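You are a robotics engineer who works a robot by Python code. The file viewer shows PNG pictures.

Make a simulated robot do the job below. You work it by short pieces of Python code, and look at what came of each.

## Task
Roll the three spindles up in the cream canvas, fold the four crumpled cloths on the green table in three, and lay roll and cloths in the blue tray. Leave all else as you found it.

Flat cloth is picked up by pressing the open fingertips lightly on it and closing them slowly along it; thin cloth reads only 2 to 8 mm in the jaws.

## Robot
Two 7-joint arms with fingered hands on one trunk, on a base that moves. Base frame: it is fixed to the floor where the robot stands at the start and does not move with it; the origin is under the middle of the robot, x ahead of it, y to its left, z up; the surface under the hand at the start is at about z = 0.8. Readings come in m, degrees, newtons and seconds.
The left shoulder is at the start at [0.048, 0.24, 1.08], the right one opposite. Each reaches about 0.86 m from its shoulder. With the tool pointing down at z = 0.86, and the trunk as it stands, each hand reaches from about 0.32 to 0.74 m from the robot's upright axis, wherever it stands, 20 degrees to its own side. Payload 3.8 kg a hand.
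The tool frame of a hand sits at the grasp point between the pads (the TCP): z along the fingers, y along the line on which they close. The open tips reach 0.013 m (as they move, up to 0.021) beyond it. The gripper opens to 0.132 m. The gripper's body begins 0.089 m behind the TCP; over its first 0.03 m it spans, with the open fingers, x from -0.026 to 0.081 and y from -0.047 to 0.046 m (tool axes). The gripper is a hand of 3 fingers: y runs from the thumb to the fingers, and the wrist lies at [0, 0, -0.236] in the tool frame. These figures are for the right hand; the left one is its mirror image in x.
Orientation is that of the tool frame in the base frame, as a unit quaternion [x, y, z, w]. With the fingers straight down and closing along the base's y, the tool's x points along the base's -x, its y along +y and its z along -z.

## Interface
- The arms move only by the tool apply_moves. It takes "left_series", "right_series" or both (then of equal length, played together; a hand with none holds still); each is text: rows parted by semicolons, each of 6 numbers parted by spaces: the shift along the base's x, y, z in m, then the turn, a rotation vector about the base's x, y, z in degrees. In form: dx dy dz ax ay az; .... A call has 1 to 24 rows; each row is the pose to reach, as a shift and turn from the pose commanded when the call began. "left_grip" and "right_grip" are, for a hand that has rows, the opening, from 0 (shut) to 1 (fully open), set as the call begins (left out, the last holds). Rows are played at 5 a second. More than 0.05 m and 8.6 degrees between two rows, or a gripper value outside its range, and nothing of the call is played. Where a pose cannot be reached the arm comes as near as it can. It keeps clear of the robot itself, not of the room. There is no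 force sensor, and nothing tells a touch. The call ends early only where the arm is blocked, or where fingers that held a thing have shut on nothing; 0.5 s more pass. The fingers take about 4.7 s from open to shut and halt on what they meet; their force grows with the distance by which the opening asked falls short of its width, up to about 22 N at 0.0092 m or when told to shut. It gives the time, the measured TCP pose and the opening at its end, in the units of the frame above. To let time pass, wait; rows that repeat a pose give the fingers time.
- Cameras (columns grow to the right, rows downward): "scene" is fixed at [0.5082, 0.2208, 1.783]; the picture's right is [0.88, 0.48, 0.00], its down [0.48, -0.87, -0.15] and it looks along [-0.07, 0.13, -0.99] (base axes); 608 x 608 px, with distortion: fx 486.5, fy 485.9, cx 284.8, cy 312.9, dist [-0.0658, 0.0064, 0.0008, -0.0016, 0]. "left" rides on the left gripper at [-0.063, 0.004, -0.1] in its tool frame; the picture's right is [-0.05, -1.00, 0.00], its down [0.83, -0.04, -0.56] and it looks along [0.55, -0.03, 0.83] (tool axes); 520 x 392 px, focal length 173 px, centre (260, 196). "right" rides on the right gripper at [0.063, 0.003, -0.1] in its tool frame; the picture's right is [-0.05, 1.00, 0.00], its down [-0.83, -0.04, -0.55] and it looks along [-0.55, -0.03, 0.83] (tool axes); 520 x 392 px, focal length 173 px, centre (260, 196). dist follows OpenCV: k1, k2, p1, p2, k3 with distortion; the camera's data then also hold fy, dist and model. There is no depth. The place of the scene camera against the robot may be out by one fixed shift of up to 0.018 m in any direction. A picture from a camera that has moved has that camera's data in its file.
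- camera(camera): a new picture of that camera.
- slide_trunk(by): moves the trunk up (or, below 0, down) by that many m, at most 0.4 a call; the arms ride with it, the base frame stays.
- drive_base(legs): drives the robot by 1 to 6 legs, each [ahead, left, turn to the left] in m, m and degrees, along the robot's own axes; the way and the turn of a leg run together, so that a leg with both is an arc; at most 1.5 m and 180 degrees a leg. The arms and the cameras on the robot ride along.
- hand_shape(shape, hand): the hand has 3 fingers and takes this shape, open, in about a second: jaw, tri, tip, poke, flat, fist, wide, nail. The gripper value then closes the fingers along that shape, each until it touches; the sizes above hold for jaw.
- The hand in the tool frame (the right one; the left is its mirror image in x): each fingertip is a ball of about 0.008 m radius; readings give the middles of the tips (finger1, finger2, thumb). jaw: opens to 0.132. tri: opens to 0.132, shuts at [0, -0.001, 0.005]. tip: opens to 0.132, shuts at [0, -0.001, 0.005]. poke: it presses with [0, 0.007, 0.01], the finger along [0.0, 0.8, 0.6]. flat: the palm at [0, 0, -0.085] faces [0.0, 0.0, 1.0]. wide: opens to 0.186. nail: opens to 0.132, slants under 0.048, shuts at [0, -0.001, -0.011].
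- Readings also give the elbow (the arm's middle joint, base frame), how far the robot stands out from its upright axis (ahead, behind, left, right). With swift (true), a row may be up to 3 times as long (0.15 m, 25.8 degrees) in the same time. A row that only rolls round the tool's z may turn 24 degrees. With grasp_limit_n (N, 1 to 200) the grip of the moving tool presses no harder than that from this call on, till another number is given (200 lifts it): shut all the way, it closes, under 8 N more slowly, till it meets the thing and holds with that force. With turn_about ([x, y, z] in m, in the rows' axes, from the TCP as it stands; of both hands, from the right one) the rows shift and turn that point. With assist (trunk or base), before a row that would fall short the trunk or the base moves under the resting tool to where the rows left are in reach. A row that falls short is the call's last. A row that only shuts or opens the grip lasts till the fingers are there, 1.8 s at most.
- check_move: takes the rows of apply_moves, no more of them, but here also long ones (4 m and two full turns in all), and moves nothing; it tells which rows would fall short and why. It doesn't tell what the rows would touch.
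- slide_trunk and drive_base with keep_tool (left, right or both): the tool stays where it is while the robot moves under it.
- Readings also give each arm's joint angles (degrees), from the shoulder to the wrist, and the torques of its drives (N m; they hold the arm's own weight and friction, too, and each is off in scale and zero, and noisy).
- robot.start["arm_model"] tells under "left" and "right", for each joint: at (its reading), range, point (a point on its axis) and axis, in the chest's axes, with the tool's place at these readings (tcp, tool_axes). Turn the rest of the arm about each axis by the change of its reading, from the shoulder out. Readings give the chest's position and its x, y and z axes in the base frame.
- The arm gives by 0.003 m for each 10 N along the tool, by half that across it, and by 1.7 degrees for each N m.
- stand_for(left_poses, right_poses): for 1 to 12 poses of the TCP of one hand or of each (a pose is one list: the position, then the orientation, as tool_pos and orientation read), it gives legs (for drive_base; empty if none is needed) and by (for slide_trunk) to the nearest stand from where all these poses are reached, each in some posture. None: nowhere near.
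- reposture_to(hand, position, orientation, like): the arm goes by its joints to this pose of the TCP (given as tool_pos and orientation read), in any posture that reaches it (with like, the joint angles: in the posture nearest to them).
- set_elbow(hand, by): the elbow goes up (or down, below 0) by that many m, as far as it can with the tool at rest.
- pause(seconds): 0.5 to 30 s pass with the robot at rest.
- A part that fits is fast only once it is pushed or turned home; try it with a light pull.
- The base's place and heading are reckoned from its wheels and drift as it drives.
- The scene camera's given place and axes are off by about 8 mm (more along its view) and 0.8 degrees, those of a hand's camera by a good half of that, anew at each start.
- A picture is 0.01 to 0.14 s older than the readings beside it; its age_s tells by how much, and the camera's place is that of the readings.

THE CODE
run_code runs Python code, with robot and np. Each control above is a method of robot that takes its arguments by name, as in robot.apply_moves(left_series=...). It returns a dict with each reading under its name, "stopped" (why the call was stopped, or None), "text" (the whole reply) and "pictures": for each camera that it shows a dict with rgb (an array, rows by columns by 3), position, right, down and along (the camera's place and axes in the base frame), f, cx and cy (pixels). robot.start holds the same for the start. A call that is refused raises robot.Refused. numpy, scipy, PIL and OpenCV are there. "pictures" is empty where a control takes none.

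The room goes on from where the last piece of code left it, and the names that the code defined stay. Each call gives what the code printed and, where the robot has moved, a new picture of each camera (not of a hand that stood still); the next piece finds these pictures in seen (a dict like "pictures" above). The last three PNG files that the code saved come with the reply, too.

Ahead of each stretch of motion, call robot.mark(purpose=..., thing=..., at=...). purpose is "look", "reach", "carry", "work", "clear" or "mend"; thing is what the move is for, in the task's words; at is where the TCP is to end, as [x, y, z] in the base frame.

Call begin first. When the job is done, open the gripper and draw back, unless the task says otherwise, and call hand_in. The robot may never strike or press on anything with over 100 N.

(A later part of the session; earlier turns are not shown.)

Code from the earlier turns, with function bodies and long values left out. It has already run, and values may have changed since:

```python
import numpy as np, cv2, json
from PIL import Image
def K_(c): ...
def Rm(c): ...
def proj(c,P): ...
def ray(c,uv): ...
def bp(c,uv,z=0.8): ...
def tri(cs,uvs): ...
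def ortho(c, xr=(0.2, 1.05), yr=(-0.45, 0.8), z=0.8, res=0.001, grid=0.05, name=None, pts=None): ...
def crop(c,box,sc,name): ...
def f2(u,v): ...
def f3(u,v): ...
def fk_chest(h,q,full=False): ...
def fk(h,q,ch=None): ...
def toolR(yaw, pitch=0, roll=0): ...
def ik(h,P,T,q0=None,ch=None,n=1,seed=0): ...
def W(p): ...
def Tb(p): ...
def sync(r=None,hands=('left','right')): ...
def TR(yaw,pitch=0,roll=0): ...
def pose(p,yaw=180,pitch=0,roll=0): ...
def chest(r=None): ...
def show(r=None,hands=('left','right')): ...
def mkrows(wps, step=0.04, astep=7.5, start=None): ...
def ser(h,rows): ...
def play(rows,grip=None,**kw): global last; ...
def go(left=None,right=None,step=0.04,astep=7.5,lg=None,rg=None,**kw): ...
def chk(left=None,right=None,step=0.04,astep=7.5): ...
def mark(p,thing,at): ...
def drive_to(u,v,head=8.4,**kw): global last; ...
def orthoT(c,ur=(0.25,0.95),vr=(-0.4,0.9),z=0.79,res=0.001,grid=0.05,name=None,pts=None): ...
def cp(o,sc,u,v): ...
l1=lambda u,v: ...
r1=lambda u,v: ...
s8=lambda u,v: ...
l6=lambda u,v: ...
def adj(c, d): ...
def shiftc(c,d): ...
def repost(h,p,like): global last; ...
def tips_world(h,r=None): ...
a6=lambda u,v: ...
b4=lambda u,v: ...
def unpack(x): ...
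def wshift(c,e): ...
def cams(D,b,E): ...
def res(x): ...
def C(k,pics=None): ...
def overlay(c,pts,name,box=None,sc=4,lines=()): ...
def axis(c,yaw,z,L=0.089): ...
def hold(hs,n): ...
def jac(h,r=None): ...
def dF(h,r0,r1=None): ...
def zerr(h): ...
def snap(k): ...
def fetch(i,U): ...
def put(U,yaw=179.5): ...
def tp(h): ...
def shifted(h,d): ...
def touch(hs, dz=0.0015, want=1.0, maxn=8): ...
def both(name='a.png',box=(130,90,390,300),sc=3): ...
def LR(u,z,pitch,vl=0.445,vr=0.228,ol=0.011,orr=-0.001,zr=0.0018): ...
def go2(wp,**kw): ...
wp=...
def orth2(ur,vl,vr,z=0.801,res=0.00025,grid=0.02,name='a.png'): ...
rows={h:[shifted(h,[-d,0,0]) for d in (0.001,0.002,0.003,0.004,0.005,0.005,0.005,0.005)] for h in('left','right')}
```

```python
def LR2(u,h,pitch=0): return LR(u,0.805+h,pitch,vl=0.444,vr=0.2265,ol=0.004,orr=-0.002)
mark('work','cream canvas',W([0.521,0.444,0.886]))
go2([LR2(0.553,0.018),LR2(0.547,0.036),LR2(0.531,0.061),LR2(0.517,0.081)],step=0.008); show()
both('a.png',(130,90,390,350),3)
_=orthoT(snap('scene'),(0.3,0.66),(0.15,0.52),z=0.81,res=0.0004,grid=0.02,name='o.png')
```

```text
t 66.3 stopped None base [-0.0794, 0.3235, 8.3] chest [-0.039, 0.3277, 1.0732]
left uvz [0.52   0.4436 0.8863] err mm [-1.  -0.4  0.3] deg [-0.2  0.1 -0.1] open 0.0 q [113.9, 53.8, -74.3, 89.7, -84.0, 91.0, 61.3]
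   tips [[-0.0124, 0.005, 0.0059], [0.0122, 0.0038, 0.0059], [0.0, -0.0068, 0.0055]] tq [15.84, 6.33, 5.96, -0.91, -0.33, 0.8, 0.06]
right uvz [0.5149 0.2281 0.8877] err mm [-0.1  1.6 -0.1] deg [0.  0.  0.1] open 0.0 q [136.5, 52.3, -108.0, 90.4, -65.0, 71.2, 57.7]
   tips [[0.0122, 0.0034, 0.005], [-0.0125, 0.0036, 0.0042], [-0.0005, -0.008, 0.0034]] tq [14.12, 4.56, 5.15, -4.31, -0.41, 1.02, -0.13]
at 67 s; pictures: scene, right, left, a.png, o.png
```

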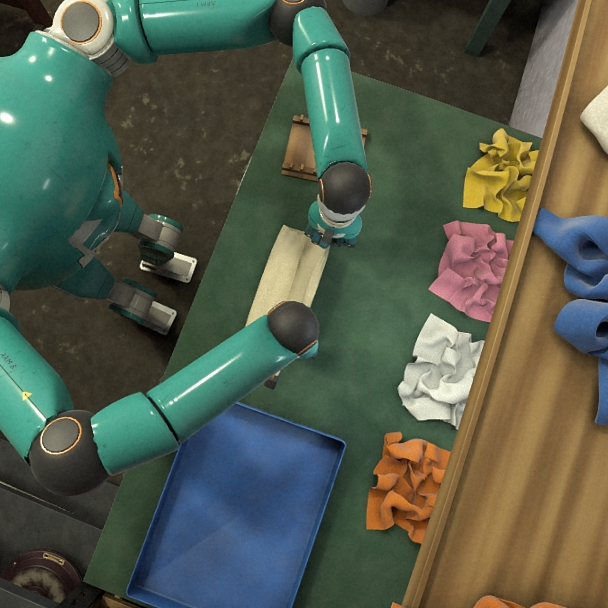

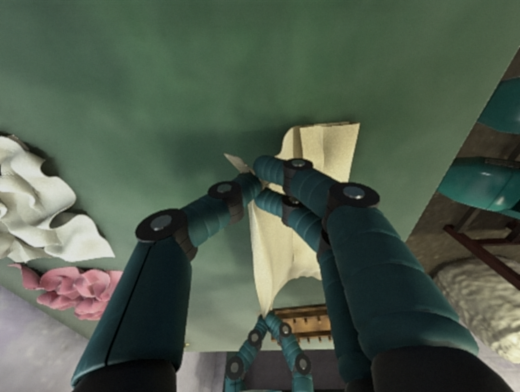

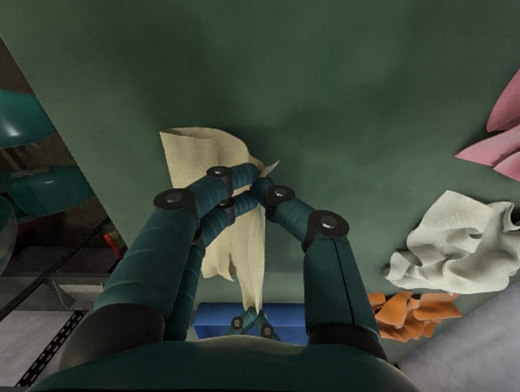

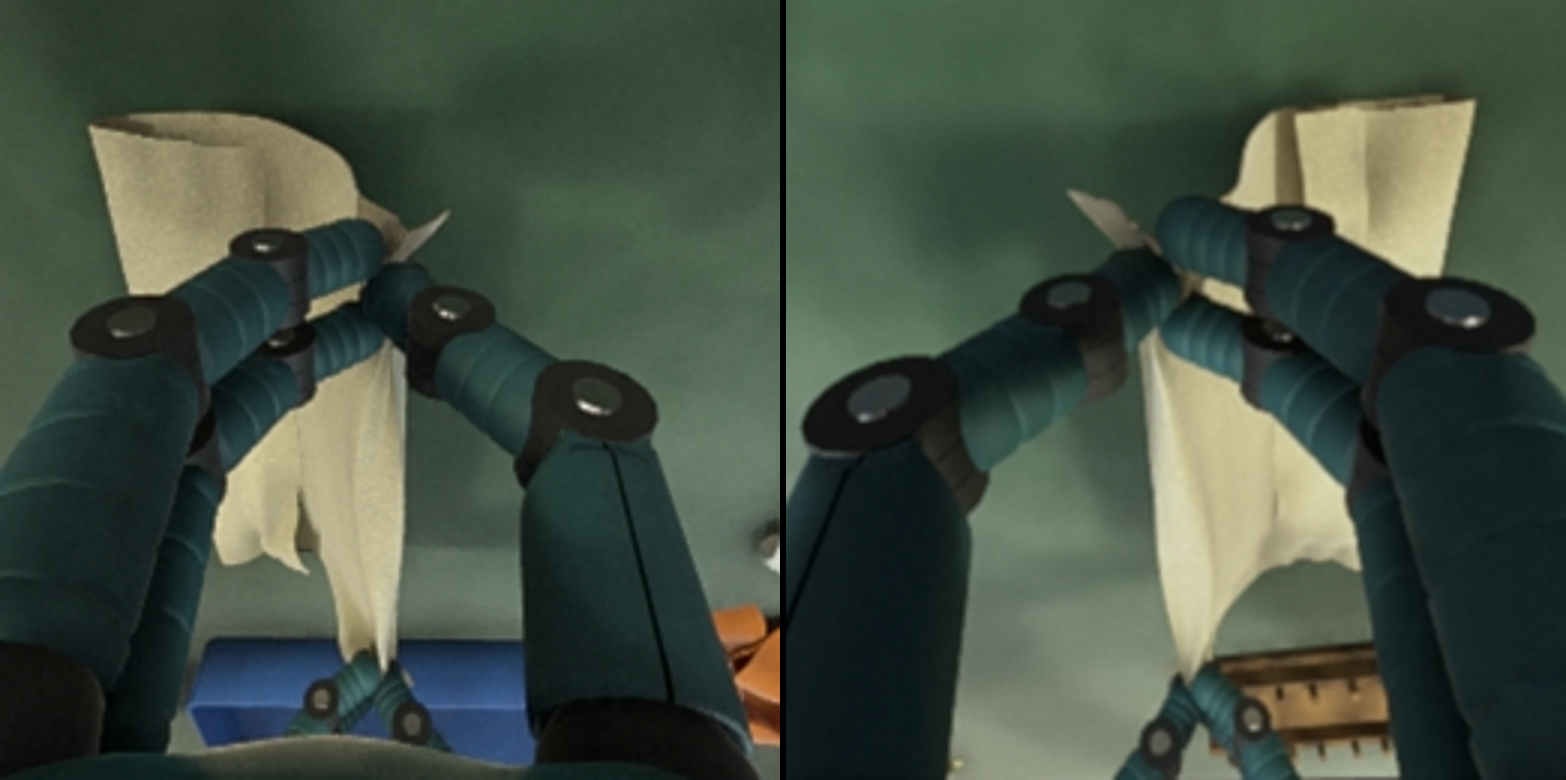

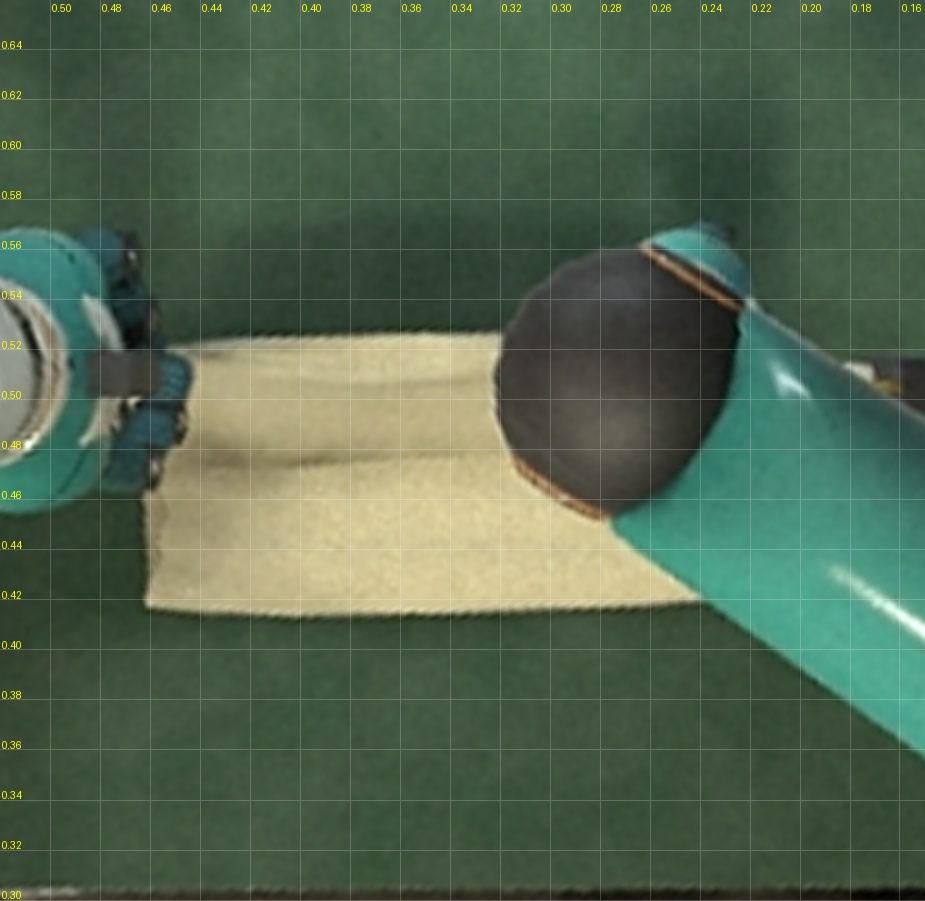

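```python
def LR2(u,h,pitch=0): return LR(u,0.805+h,pitch,vl=0.4415,vr=0.229,ol=0.004,orr=-0.002)
mark('work','cream canvas',W([0.385,0.4415,0.84]))
go2([LR2(0.499,0.094),LR2(0.478,0.102),LR2(0.455,0.103),LR2(0.425,0.096,2),LR2(0.397,0.076,4),LR2(0.381,0.05,5),LR2(0.376,0.03,5)],step=0.012); show()
both('a.png',(130,90,390,350),3)
_=orthoT(snap('scene'),(0.28,0.64),(0.15,0.52),z=0.815,res=0.0004,grid=0.02,name='o.png')
```

```text
t 70.3 stopped None base [-0.0794, 0.3235, 8.3] chest [-0.0387, 0.3276, 1.0732]
left uvz [0.3792 0.4416 0.8351] err mm [-0.8  0.1  0.1] deg [-0.1  0.2 -0. ] open 0.0 q [108.4, 62.2, -76.6, 127.7, -94.0, 84.1, 90.2]
   tips [[-0.0124, 0.005, 0.0059], [0.0123, 0.003, 0.006], [0.0, -0.0068, 0.0055]] tq [11.98, 3.75, 5.38, -0.21, -0.02, 0.41, 0.01]
right uvz [0.3735 0.2301 0.8369] err mm [-0.5  1.1  0.1] deg [0.2 0.  0.1] open 0.0 q [140.1, 57.9, -113.3, 127.8, -84.9, 58.2, 92.3]
   tips [[0.0122, 0.0034, 0.005], [-0.0125, 0.0036, 0.0042], [-0.0005, -0.008, 0.0034]] tq [11.32, 2.41, 4.46, -1.88, -0.2, 0.52, -0.14]
at 71 s; pictures: scene, right, left, a.png, o.png
```

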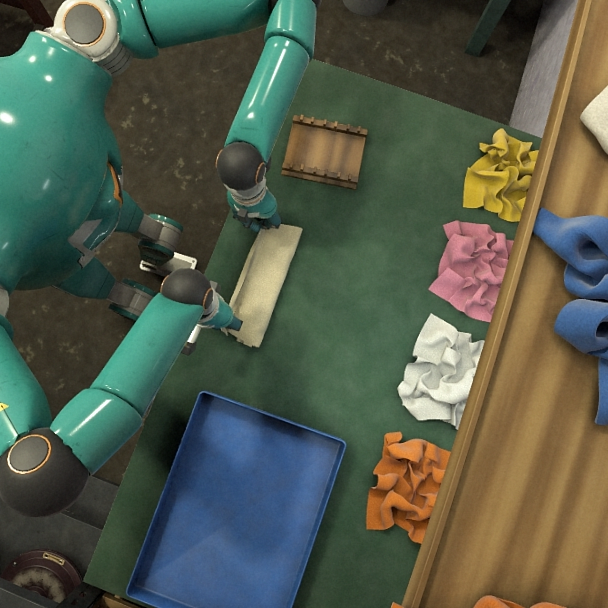

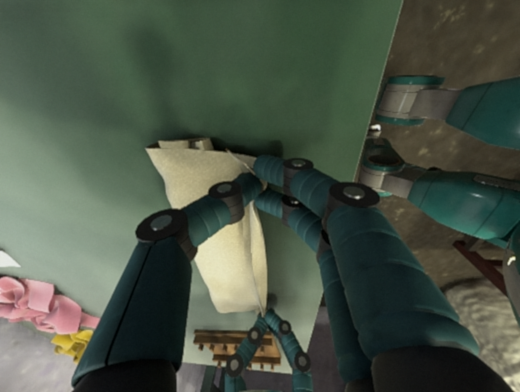

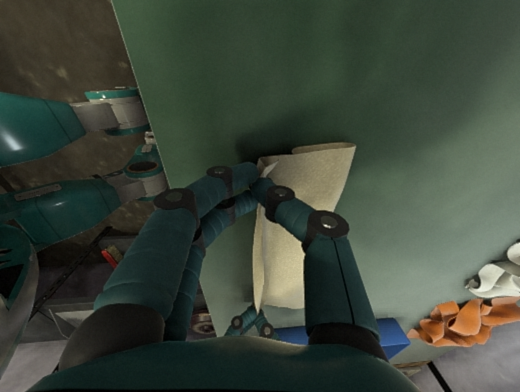

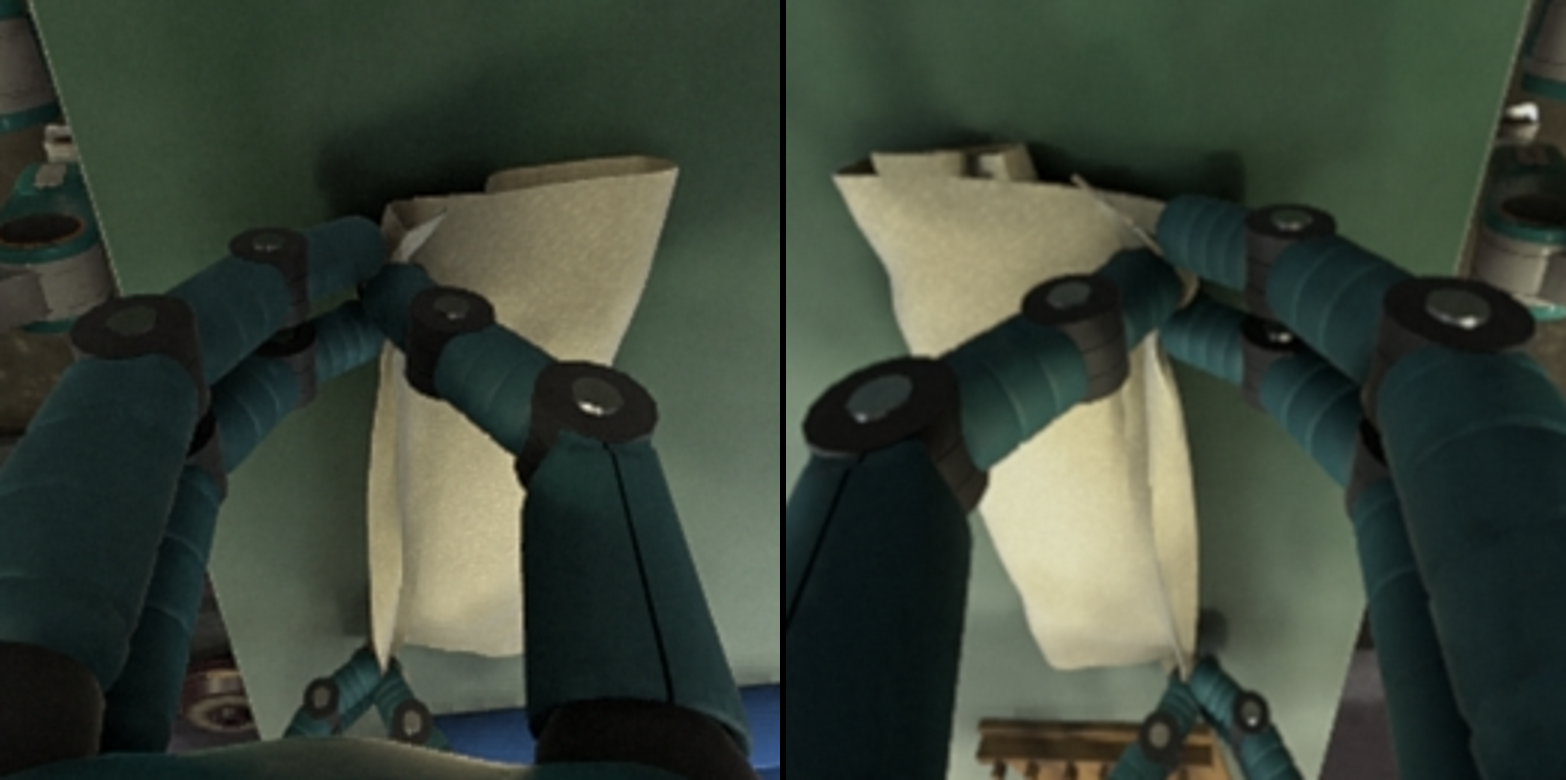

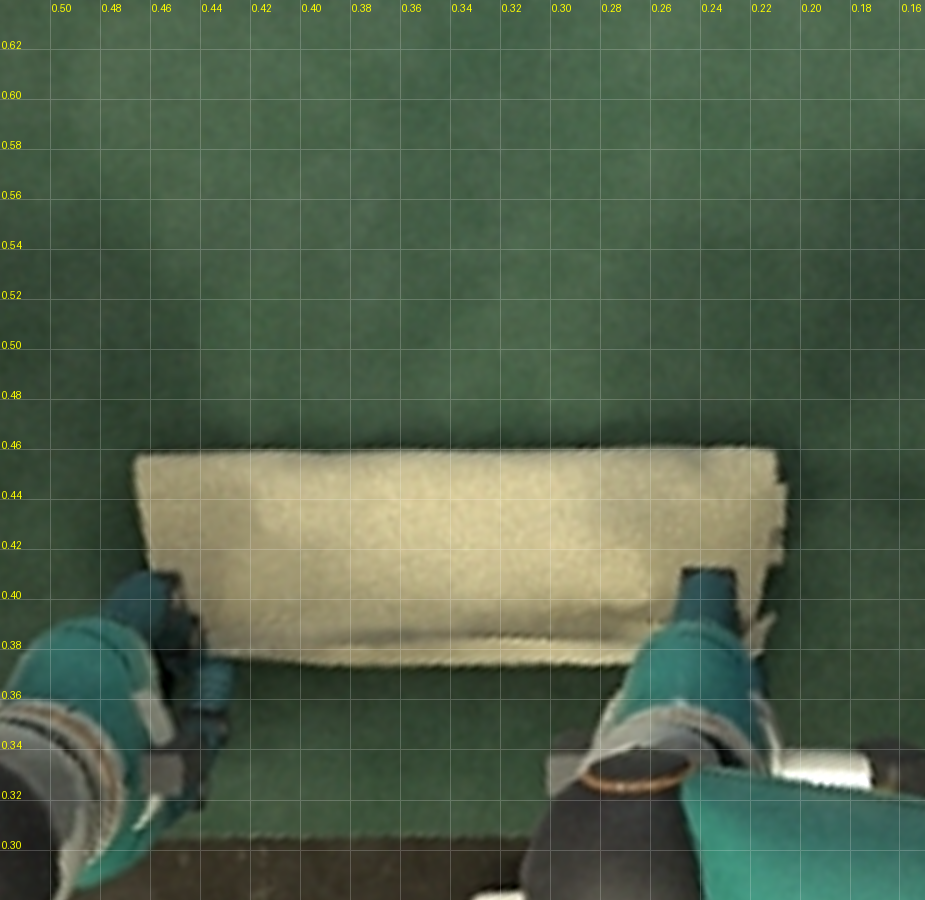

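```python
mark('work','cream canvas',W([0.375,0.4415,0.818]))
go2([LR2(0.373,0.021,4),LR2(0.372,0.013,3)],step=0.006)
mark('clear','cream canvas',W([0.435,0.392,0.855]))
wp=[LR2(0.370,0.013,3),LR2(0.366,0.013,2),LR2(0.360,0.013,1),LR2(0.353,0.013,0),LR2(0.346,0.014,0),LR2(0.343,0.021,0),LR2(0.346,0.034,0)]
rows={'left':[w[0] for w in wp],'right':[w[1] for w in wp]}
r2=mkrows({'left':[pose([0.378,0.42,0.857]),pose([0.436,0.392,0.857])],'right':[pose([0.372,0.25,0.859]),pose([0.430,0.272,0.859])]},step=0.017,start={h:rows[h][-1] for h in rows})
play({h:rows[h]+r2[h] for h in rows},{'left':0.57,'right':0.57}); show()
orth2((0.31,0.51),(0.30,0.49),(0.18,0.37),z=0.808)
both('b.png',(130,90,390,350),3)
```

```text
t 74.7 stopped None base [-0.0794, 0.3235, 8.3] chest [-0.0388, 0.3278, 1.0741]
left uvz [0.4358 0.3929 0.8567] err mm [-0.2  0.9 -0.3] deg [0.2 0.1 0. ] open 0.0744 q [112.4, 51.2, -75.4, 106.8, -86.3, 88.0, 80.3]
   tips [[-0.0117, 0.0456, 0.0054], [0.0108, 0.0448, 0.0055], [0.0, -0.0467, 0.0041]] tq [15.55, 3.55, 6.6, 0.26, -0.08, -0.04, 0.1]
right uvz [0.43   0.2733 0.8589] err mm [ 0.   1.3 -0.1] deg [ 0.1 -0.1  0.2] open 0.0747 q [137.9, 50.1, -108.1, 107.8, -70.4, 64.2, 76.8]
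   tips [[0.0118, 0.0451, 0.0047], [-0.0121, 0.0448, 0.0049], [-0.0005, -0.0461, 0.0037]] tq [13.28, 3.16, 6.07, -2.51, -0.23, -0.05, -0.07]
at 75 s; pictures: scene, right, left, a.png, b.png
```

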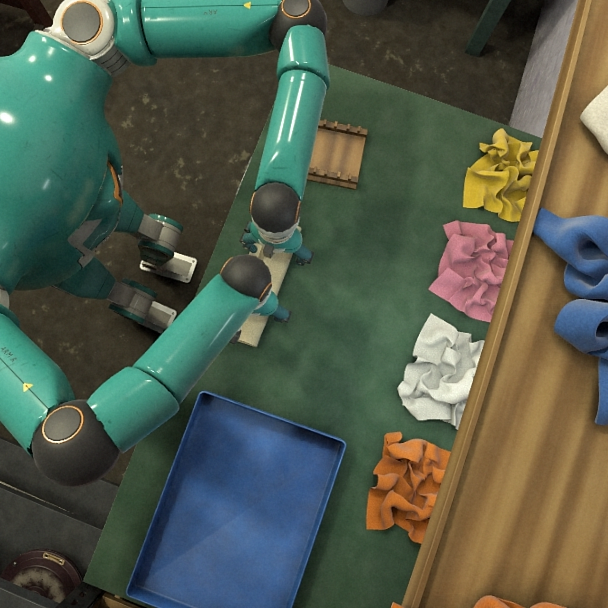

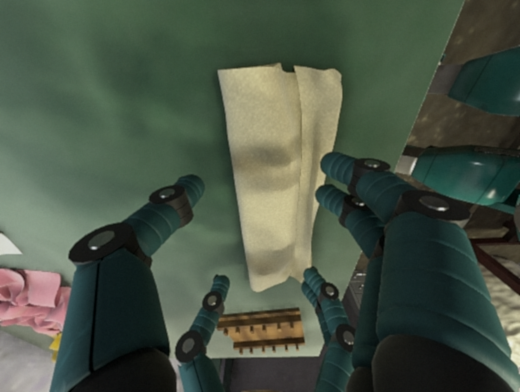

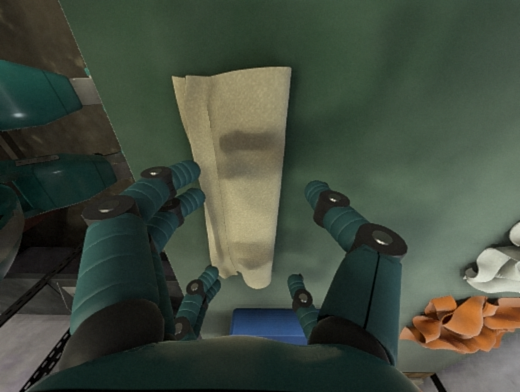

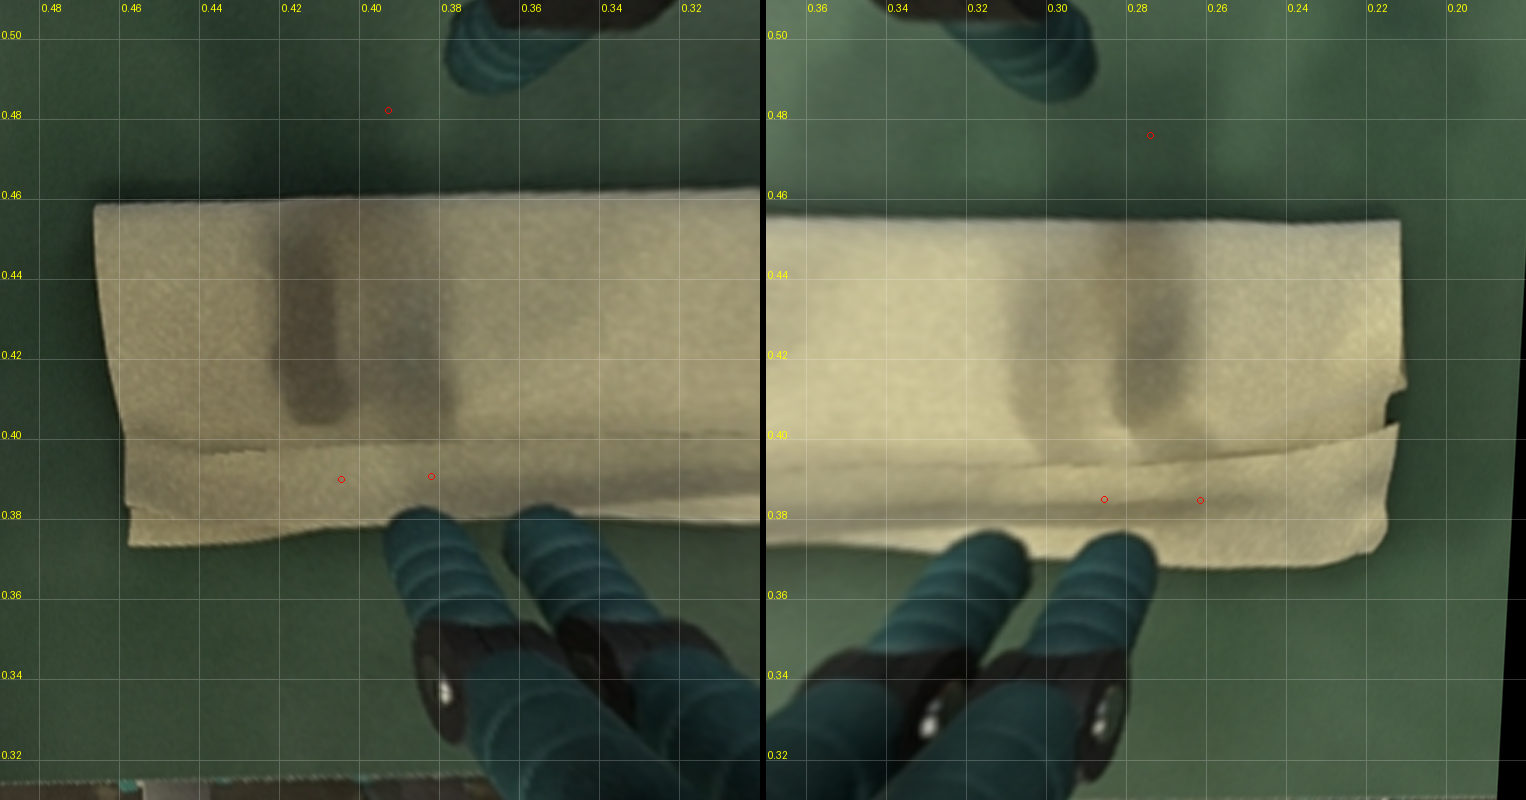

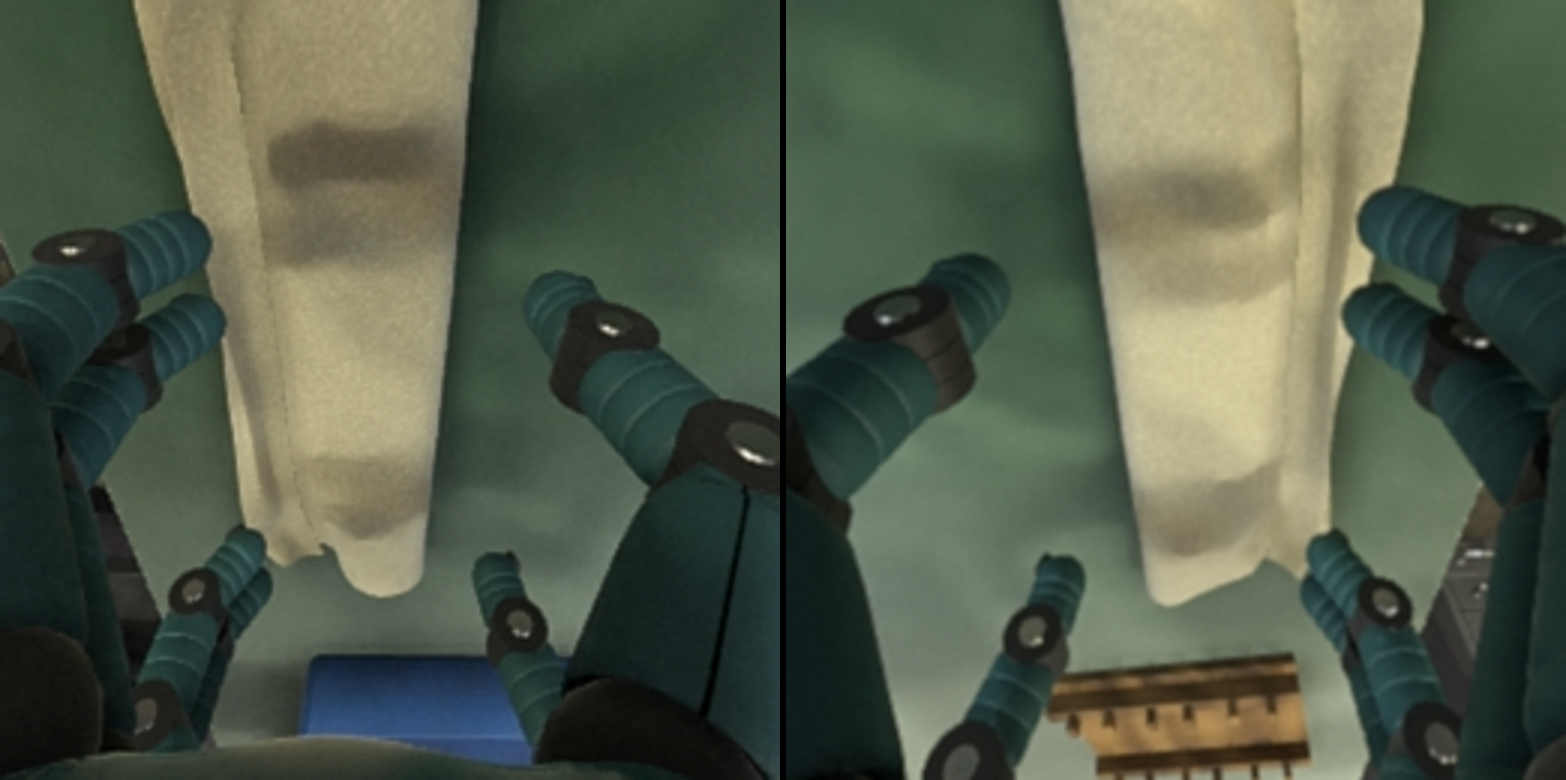

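```python
def fpose(fu,v,fz,pitch,half=0.045,yaw=180):
    # pose that puts the middle of the two finger tips at (fu,v,fz)
    M=TR(yaw,pitch); return (W([fu,v,fz])-M@np.array([0,half,0.005]),M)
def FF(fu,fz,pitch,vl=0.397,vr=0.270): return fpose(fu,vl,fz,pitch),fpose(fu-0.006,vr,fz+0.0018,pitch)
mark('work','cream canvas',FF(0.348,0.81,22)[0][0])
go2([FF(0.395,0.83,17),FF(0.395,0.8125,22)],step=[0.02,0.007]); print(zerr('left'),zerr('right'))
go2([FF(0.385,0.811,22),FF(0.365,0.8105,22),FF(0.347,0.8095,22)],step=0.007); show()
orth2((0.31,0.51),(0.30,0.49),(0.18,0.37),z=0.805)
both('b.png',(130,60,390,350),3)
```

```text
0.0067840234500016194 0.2067840234499796
t 78.0 stopped None base [-0.0794, 0.3235, 8.3] chest [-0.0394, 0.3275, 1.0747]
left uvz [0.3856 0.3976 0.8313] err mm [-1.2  0.6  0.3] deg [ 0.1  0.2 -0. ] open 0.0744 q [110.8, 52.2, -81.8, 134.3, -114.3, 88.6, 108.3]
   tips [[-0.0123, 0.0439, 0.005], [0.0108, 0.0448, 0.0055], [0.0, -0.0467, 0.0041]] tq [12.27, 2.57, 5.49, 0.17, -0.35, 0.13, 0.09]
right uvz [0.3803 0.2706 0.8324] err mm [-0.5  0.6 -0.4] deg [-0.  -0.1  0.1] open 0.0747 q [142.9, 45.9, -115.1, 134.1, -109.0, 60.6, 121.9]
   tips [[0.0118, 0.0451, 0.0047], [-0.0121, 0.0448, 0.0049], [-0.0005, -0.0461, 0.0037]] tq [12.04, 2.89, 4.97, -2.23, -0.32, 0.32, -0.15]
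at 78 s; pictures: scene, right, left, a.png, b.png
```

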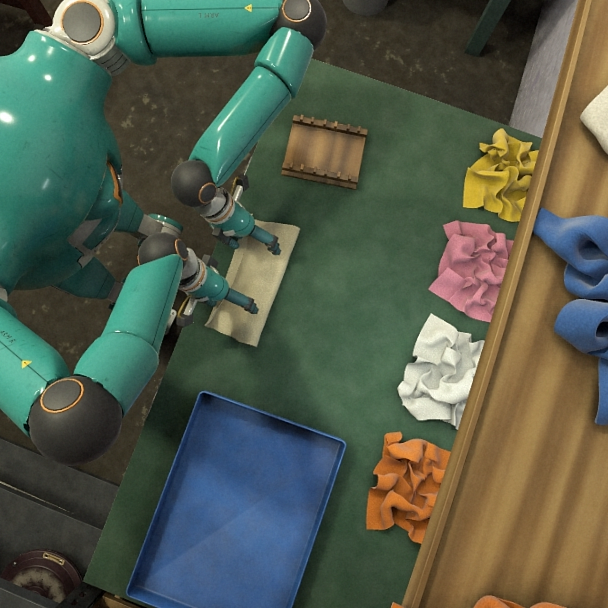

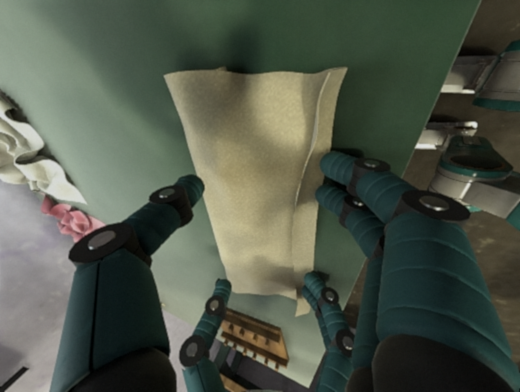

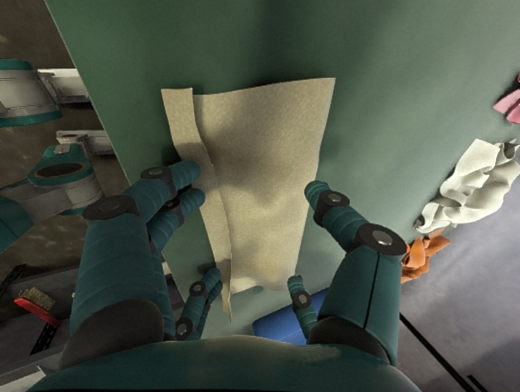

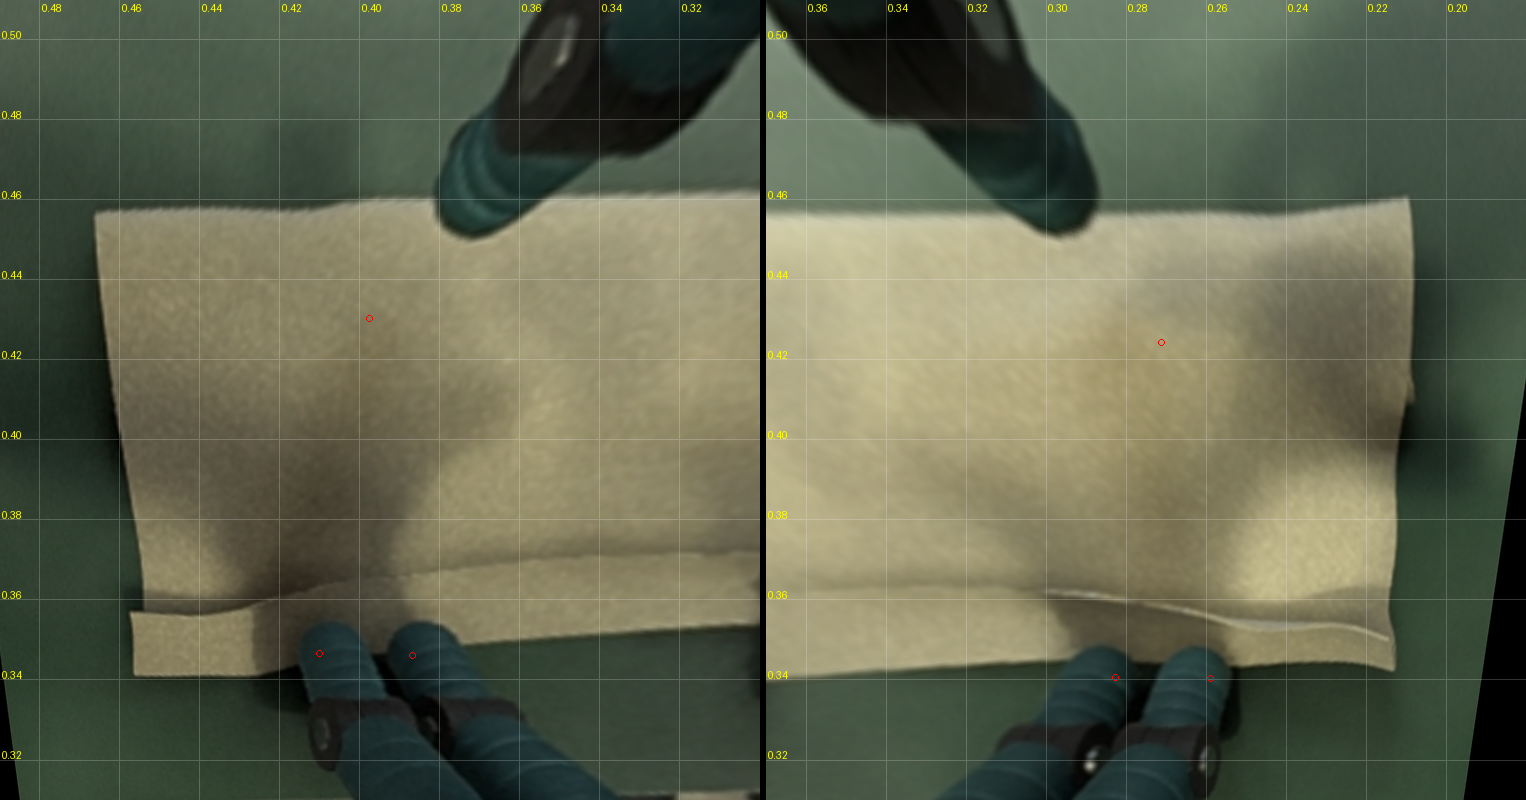

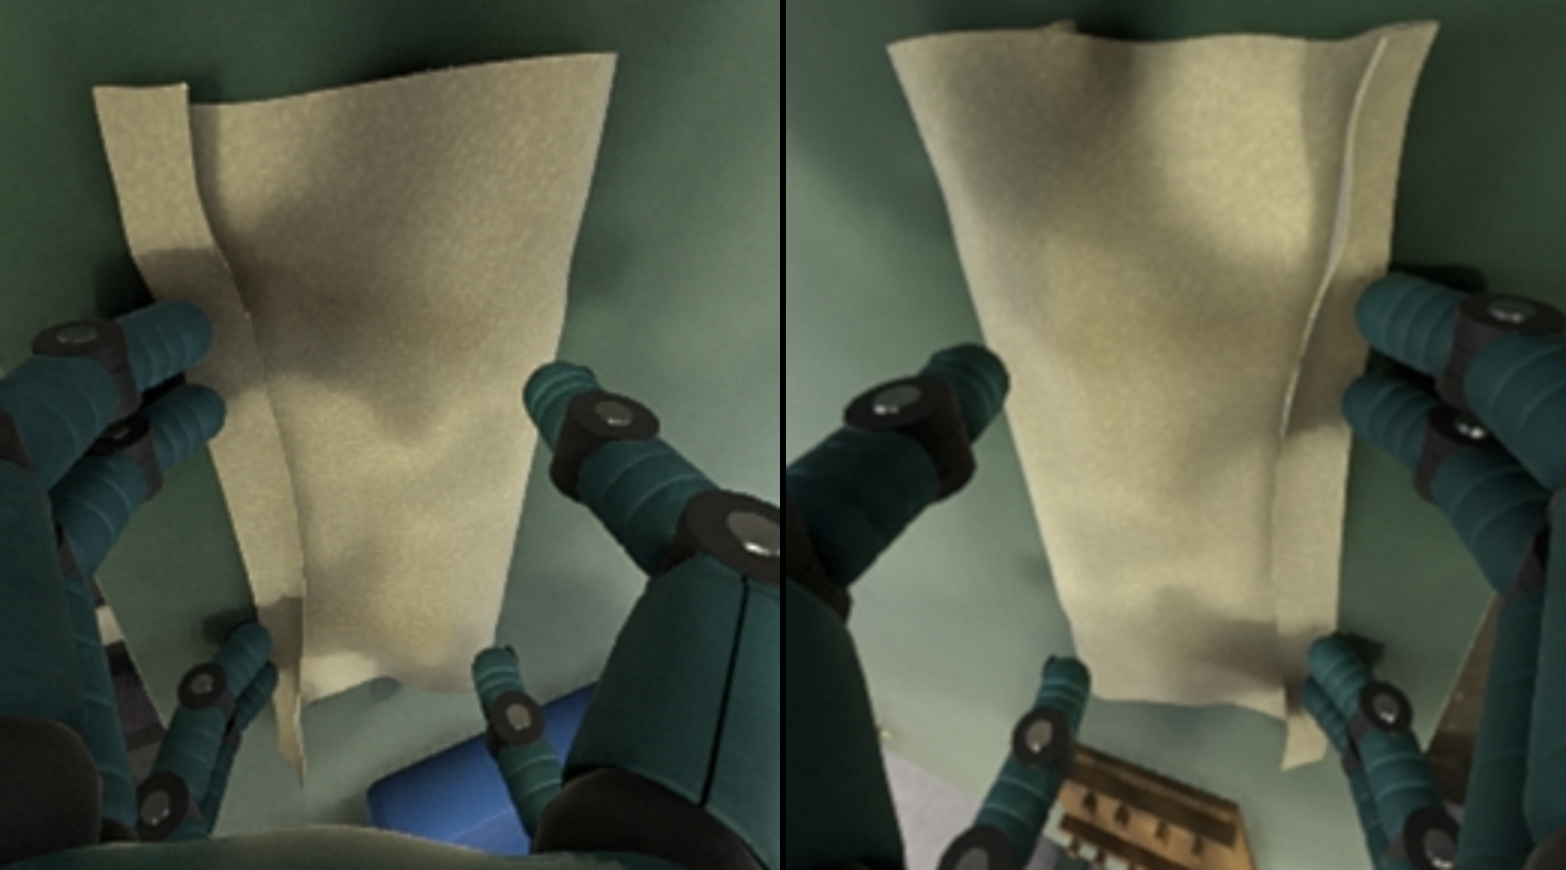

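```python
mark('reach','roll',W([0.433,0.392,0.814]))
a=FF(0.349,0.836,20); 
go2([a,(pose([0.42,0.394,0.852],180,10),pose([0.414,0.271,0.854],180,10)),(pose([0.433,0.392,0.835],180,0),pose([0.427,0.272,0.837],180,0)),(pose([0.433,0.392,0.8142],180,-1),pose([0.427,0.272,0.816],180,-1))],step=[0.012,0.018,0.014,0.008]); show()
mark('work','roll',W([0.433,0.392,0.814]))
play(hold(['left','right'],1),{'left':0,'right':0},grasp_limit_n=16); show()
both('b.png',(130,60,390,350),3)
```

```text
t 80.3 stopped None base [-0.0794, 0.3235, 8.3] chest [-0.039, 0.3277, 1.074]
left uvz [0.4329 0.3924 0.8141] err mm [-0.1  0.4 -0.1] deg [-0.  -0.1  0. ] open 0.0744 q [109.0, 50.0, -78.3, 106.5, -89.9, 84.1, 80.4]
   tips [[-0.0123, 0.0439, 0.005], [0.0108, 0.0448, 0.0055], [0.0, -0.0467, 0.0041]] tq [15.17, 4.35, 6.32, 0.12, -0.04, -0.01, 0.01]
right uvz [0.4268 0.273  0.8157] err mm [-0.2  1.  -0.3] deg [ 0.1 -0.  -0.1] open 0.0747 q [135.4, 47.2, -112.2, 107.1, -72.5, 58.9, 77.8]
   tips [[0.0118, 0.0451, 0.0047], [-0.0121, 0.0448, 0.0049], [-0.0005, -0.0461, 0.0037]] tq [13.34, 3.48, 5.64, -2.43, -0.26, 0.04, -0.04]
t 83.3 stopped None base [-0.0794, 0.3235, 8.3] chest [-0.0393, 0.3277, 1.074]
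left uvz [0.4323 0.3923 0.8152] err mm [-0.7  0.3  1. ] deg [ 0.1 -0.2  0. ] open 0.0422 q [109.0, 50.1, -78.3, 106.6, -89.8, 84.2, 80.5]
   tips [[-0.0117, 0.0273, 0.0062], [0.0117, 0.0274, 0.0059], [0.0005, -0.0321, 0.0031]] tq [14.09, 4.36, 5.8, -0.11, -0.14, 0.03, 0.02]
right uvz [0.4265 0.273  0.8162] err mm [-0.5  1.   0.2] deg [ 0.1 -0.  -0.1] open 0.0429 q [135.4, 47.3, -112.2, 107.2, -72.4, 59.0, 77.8]
   tips [[0.0117, 0.0261, 0.0053], [-0.0119, 0.0271, 0.0052], [-0.0004, -0.0343, 0.0042]] tq [13.39, 3.81, 5.41, -3.63, -0.39, -0.04, -0.1]
at 83 s; pictures: scene, right, left, b.png
```

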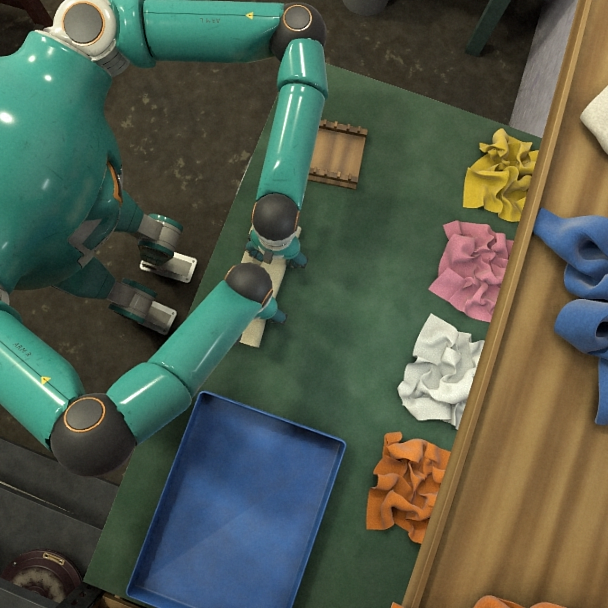

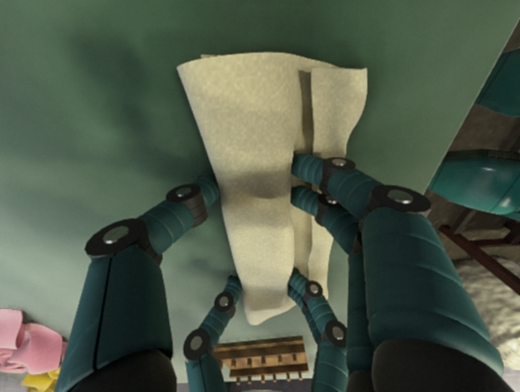

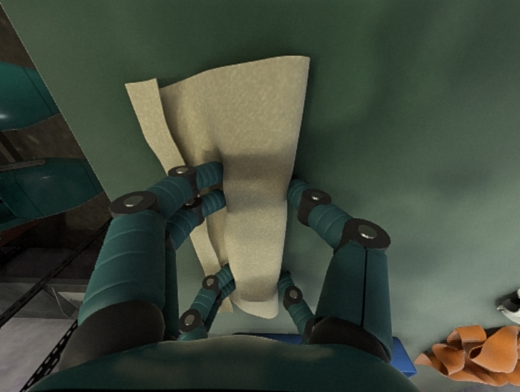

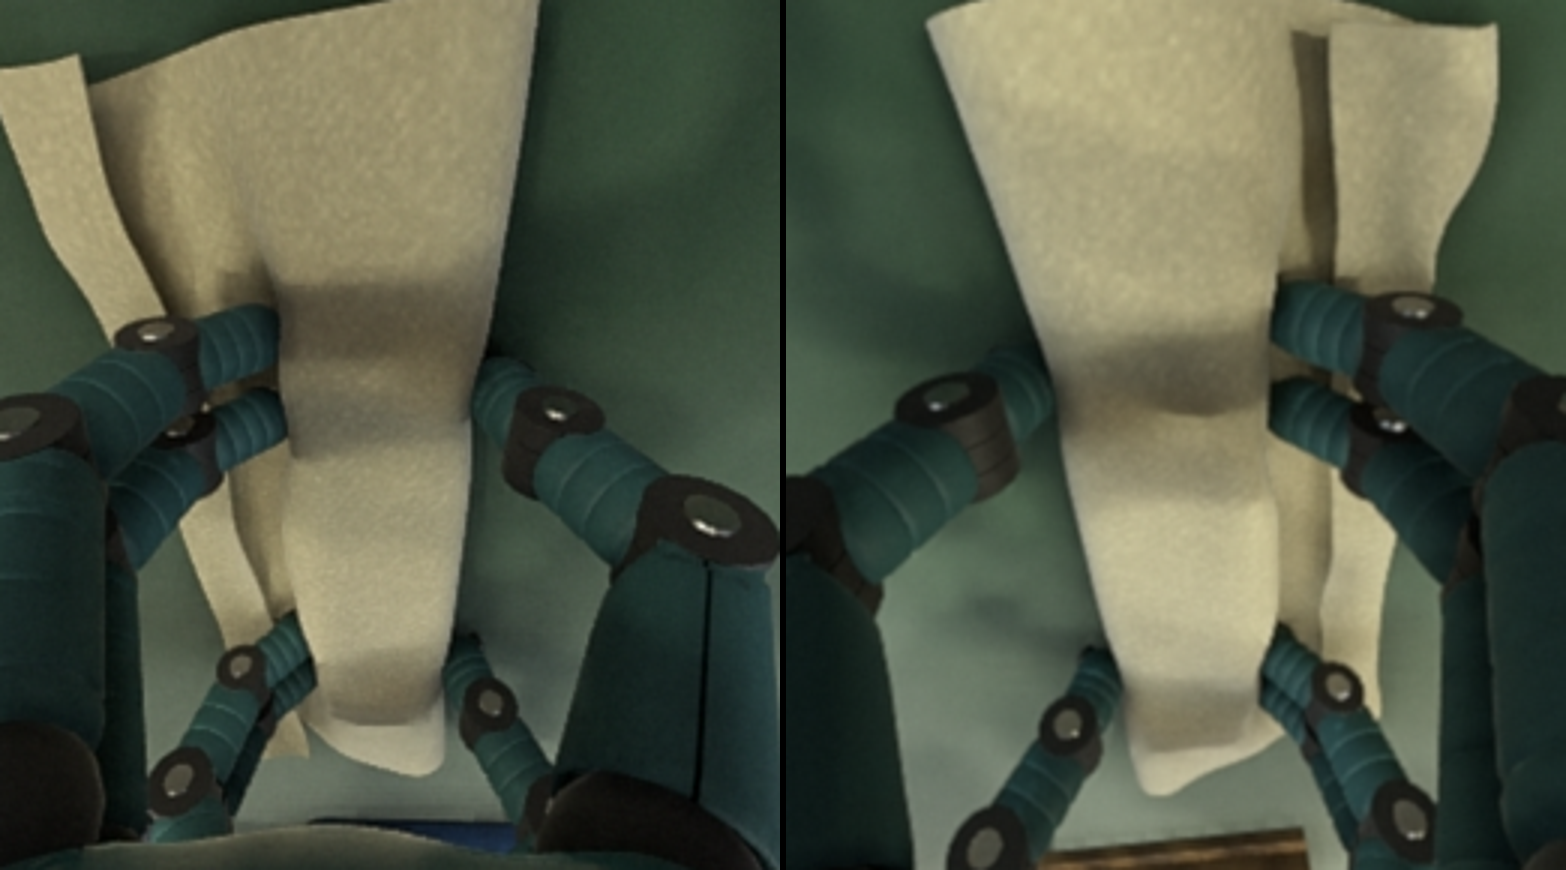

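```python
mark('carry','roll',W([0.433,0.392,0.845]))
go(left=[shifted('left',[0,0,0.008]),shifted('left',[0,0,0.032])],right=[shifted('right',[0,0,0.008]),shifted('right',[0,0,0.032])],step=[0.004,0.009]); show()
both('b.png',(110,30,410,350),2)
```

```text
t 84.8 stopped None base [-0.0794, 0.3235, 8.3] chest [-0.039, 0.3277, 1.074]
left uvz [0.4321 0.3929 0.8462] err mm [-0.9  0.9 -0. ] deg [-0.1 -0.2  0. ] open 0.0122 q [111.5, 51.2, -76.2, 107.1, -86.6, 86.8, 80.4]
   tips [[-0.012, 0.0057, 0.0018], [0.0115, 0.0052, 0.0028], [-0.0001, -0.0083, -0.0006]] tq [15.0, 3.62, 6.39, -0.26, 0.02, 0.12, 0.04]
right uvz [0.4264 0.2729 0.848 ] err mm [-0.6  0.9 -0. ] deg [ 0.1 -0.1  0. ] open 0.0118 q [138.0, 49.2, -110.1, 107.6, -69.5, 62.3, 76.5]
   tips [[0.0123, 0.0042, 0.0016], [-0.0111, 0.0047, 0.0022], [-0.0007, -0.0086, 0.0]] tq [13.39, 3.08, 6.16, -3.39, -0.05, 0.37, -0.16]
at 85 s; pictures: scene, right, left, b.png
```

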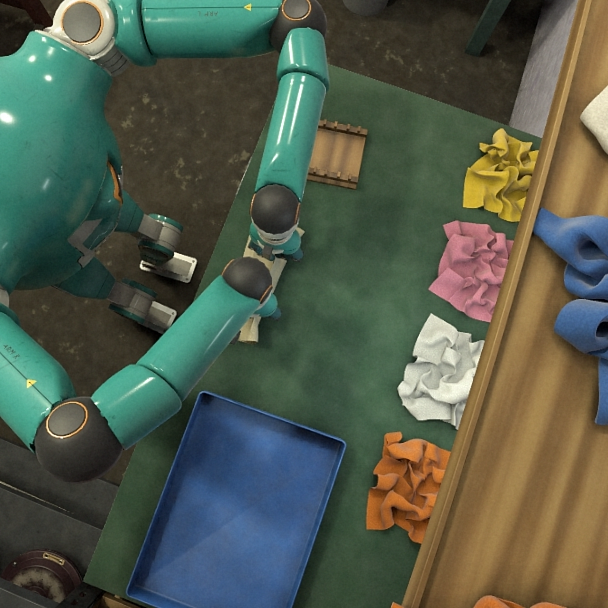

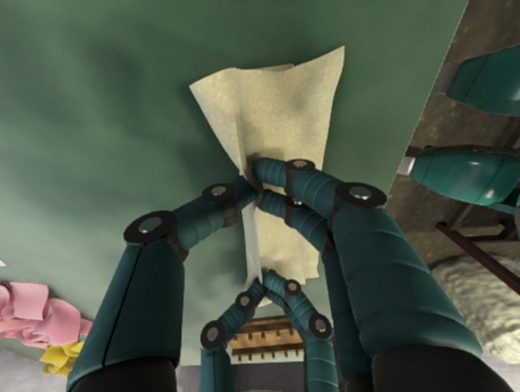

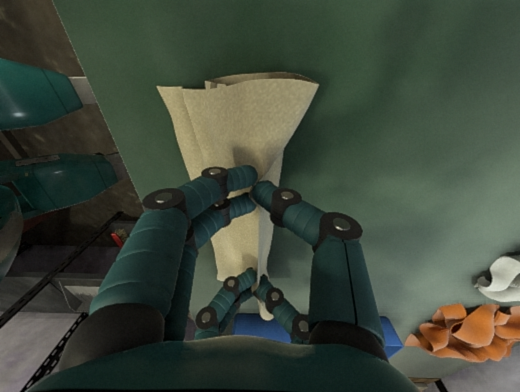

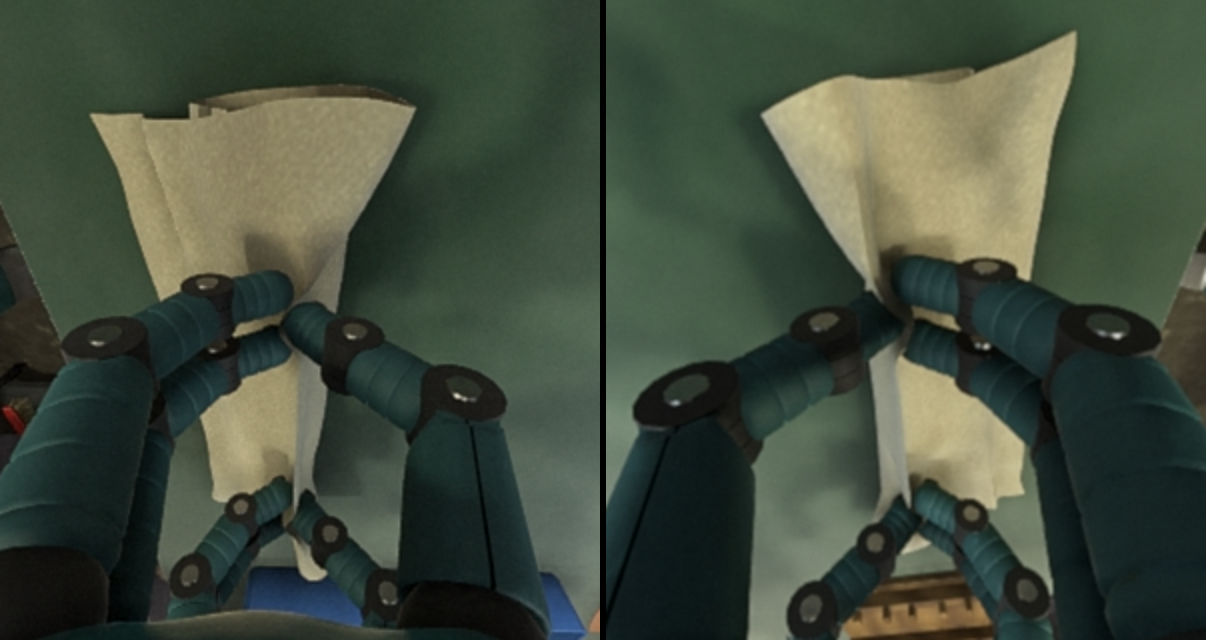

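```python
both('a.png',(140,30,370,190),3)
both('b.png',(190,230,350,340),5)
orth2((0.33,0.50),(0.31,0.49),(0.18,0.36),z=0.806,name='c.png')
```

```text
at 85 s; pictures: a.png, b.png, c.png
```

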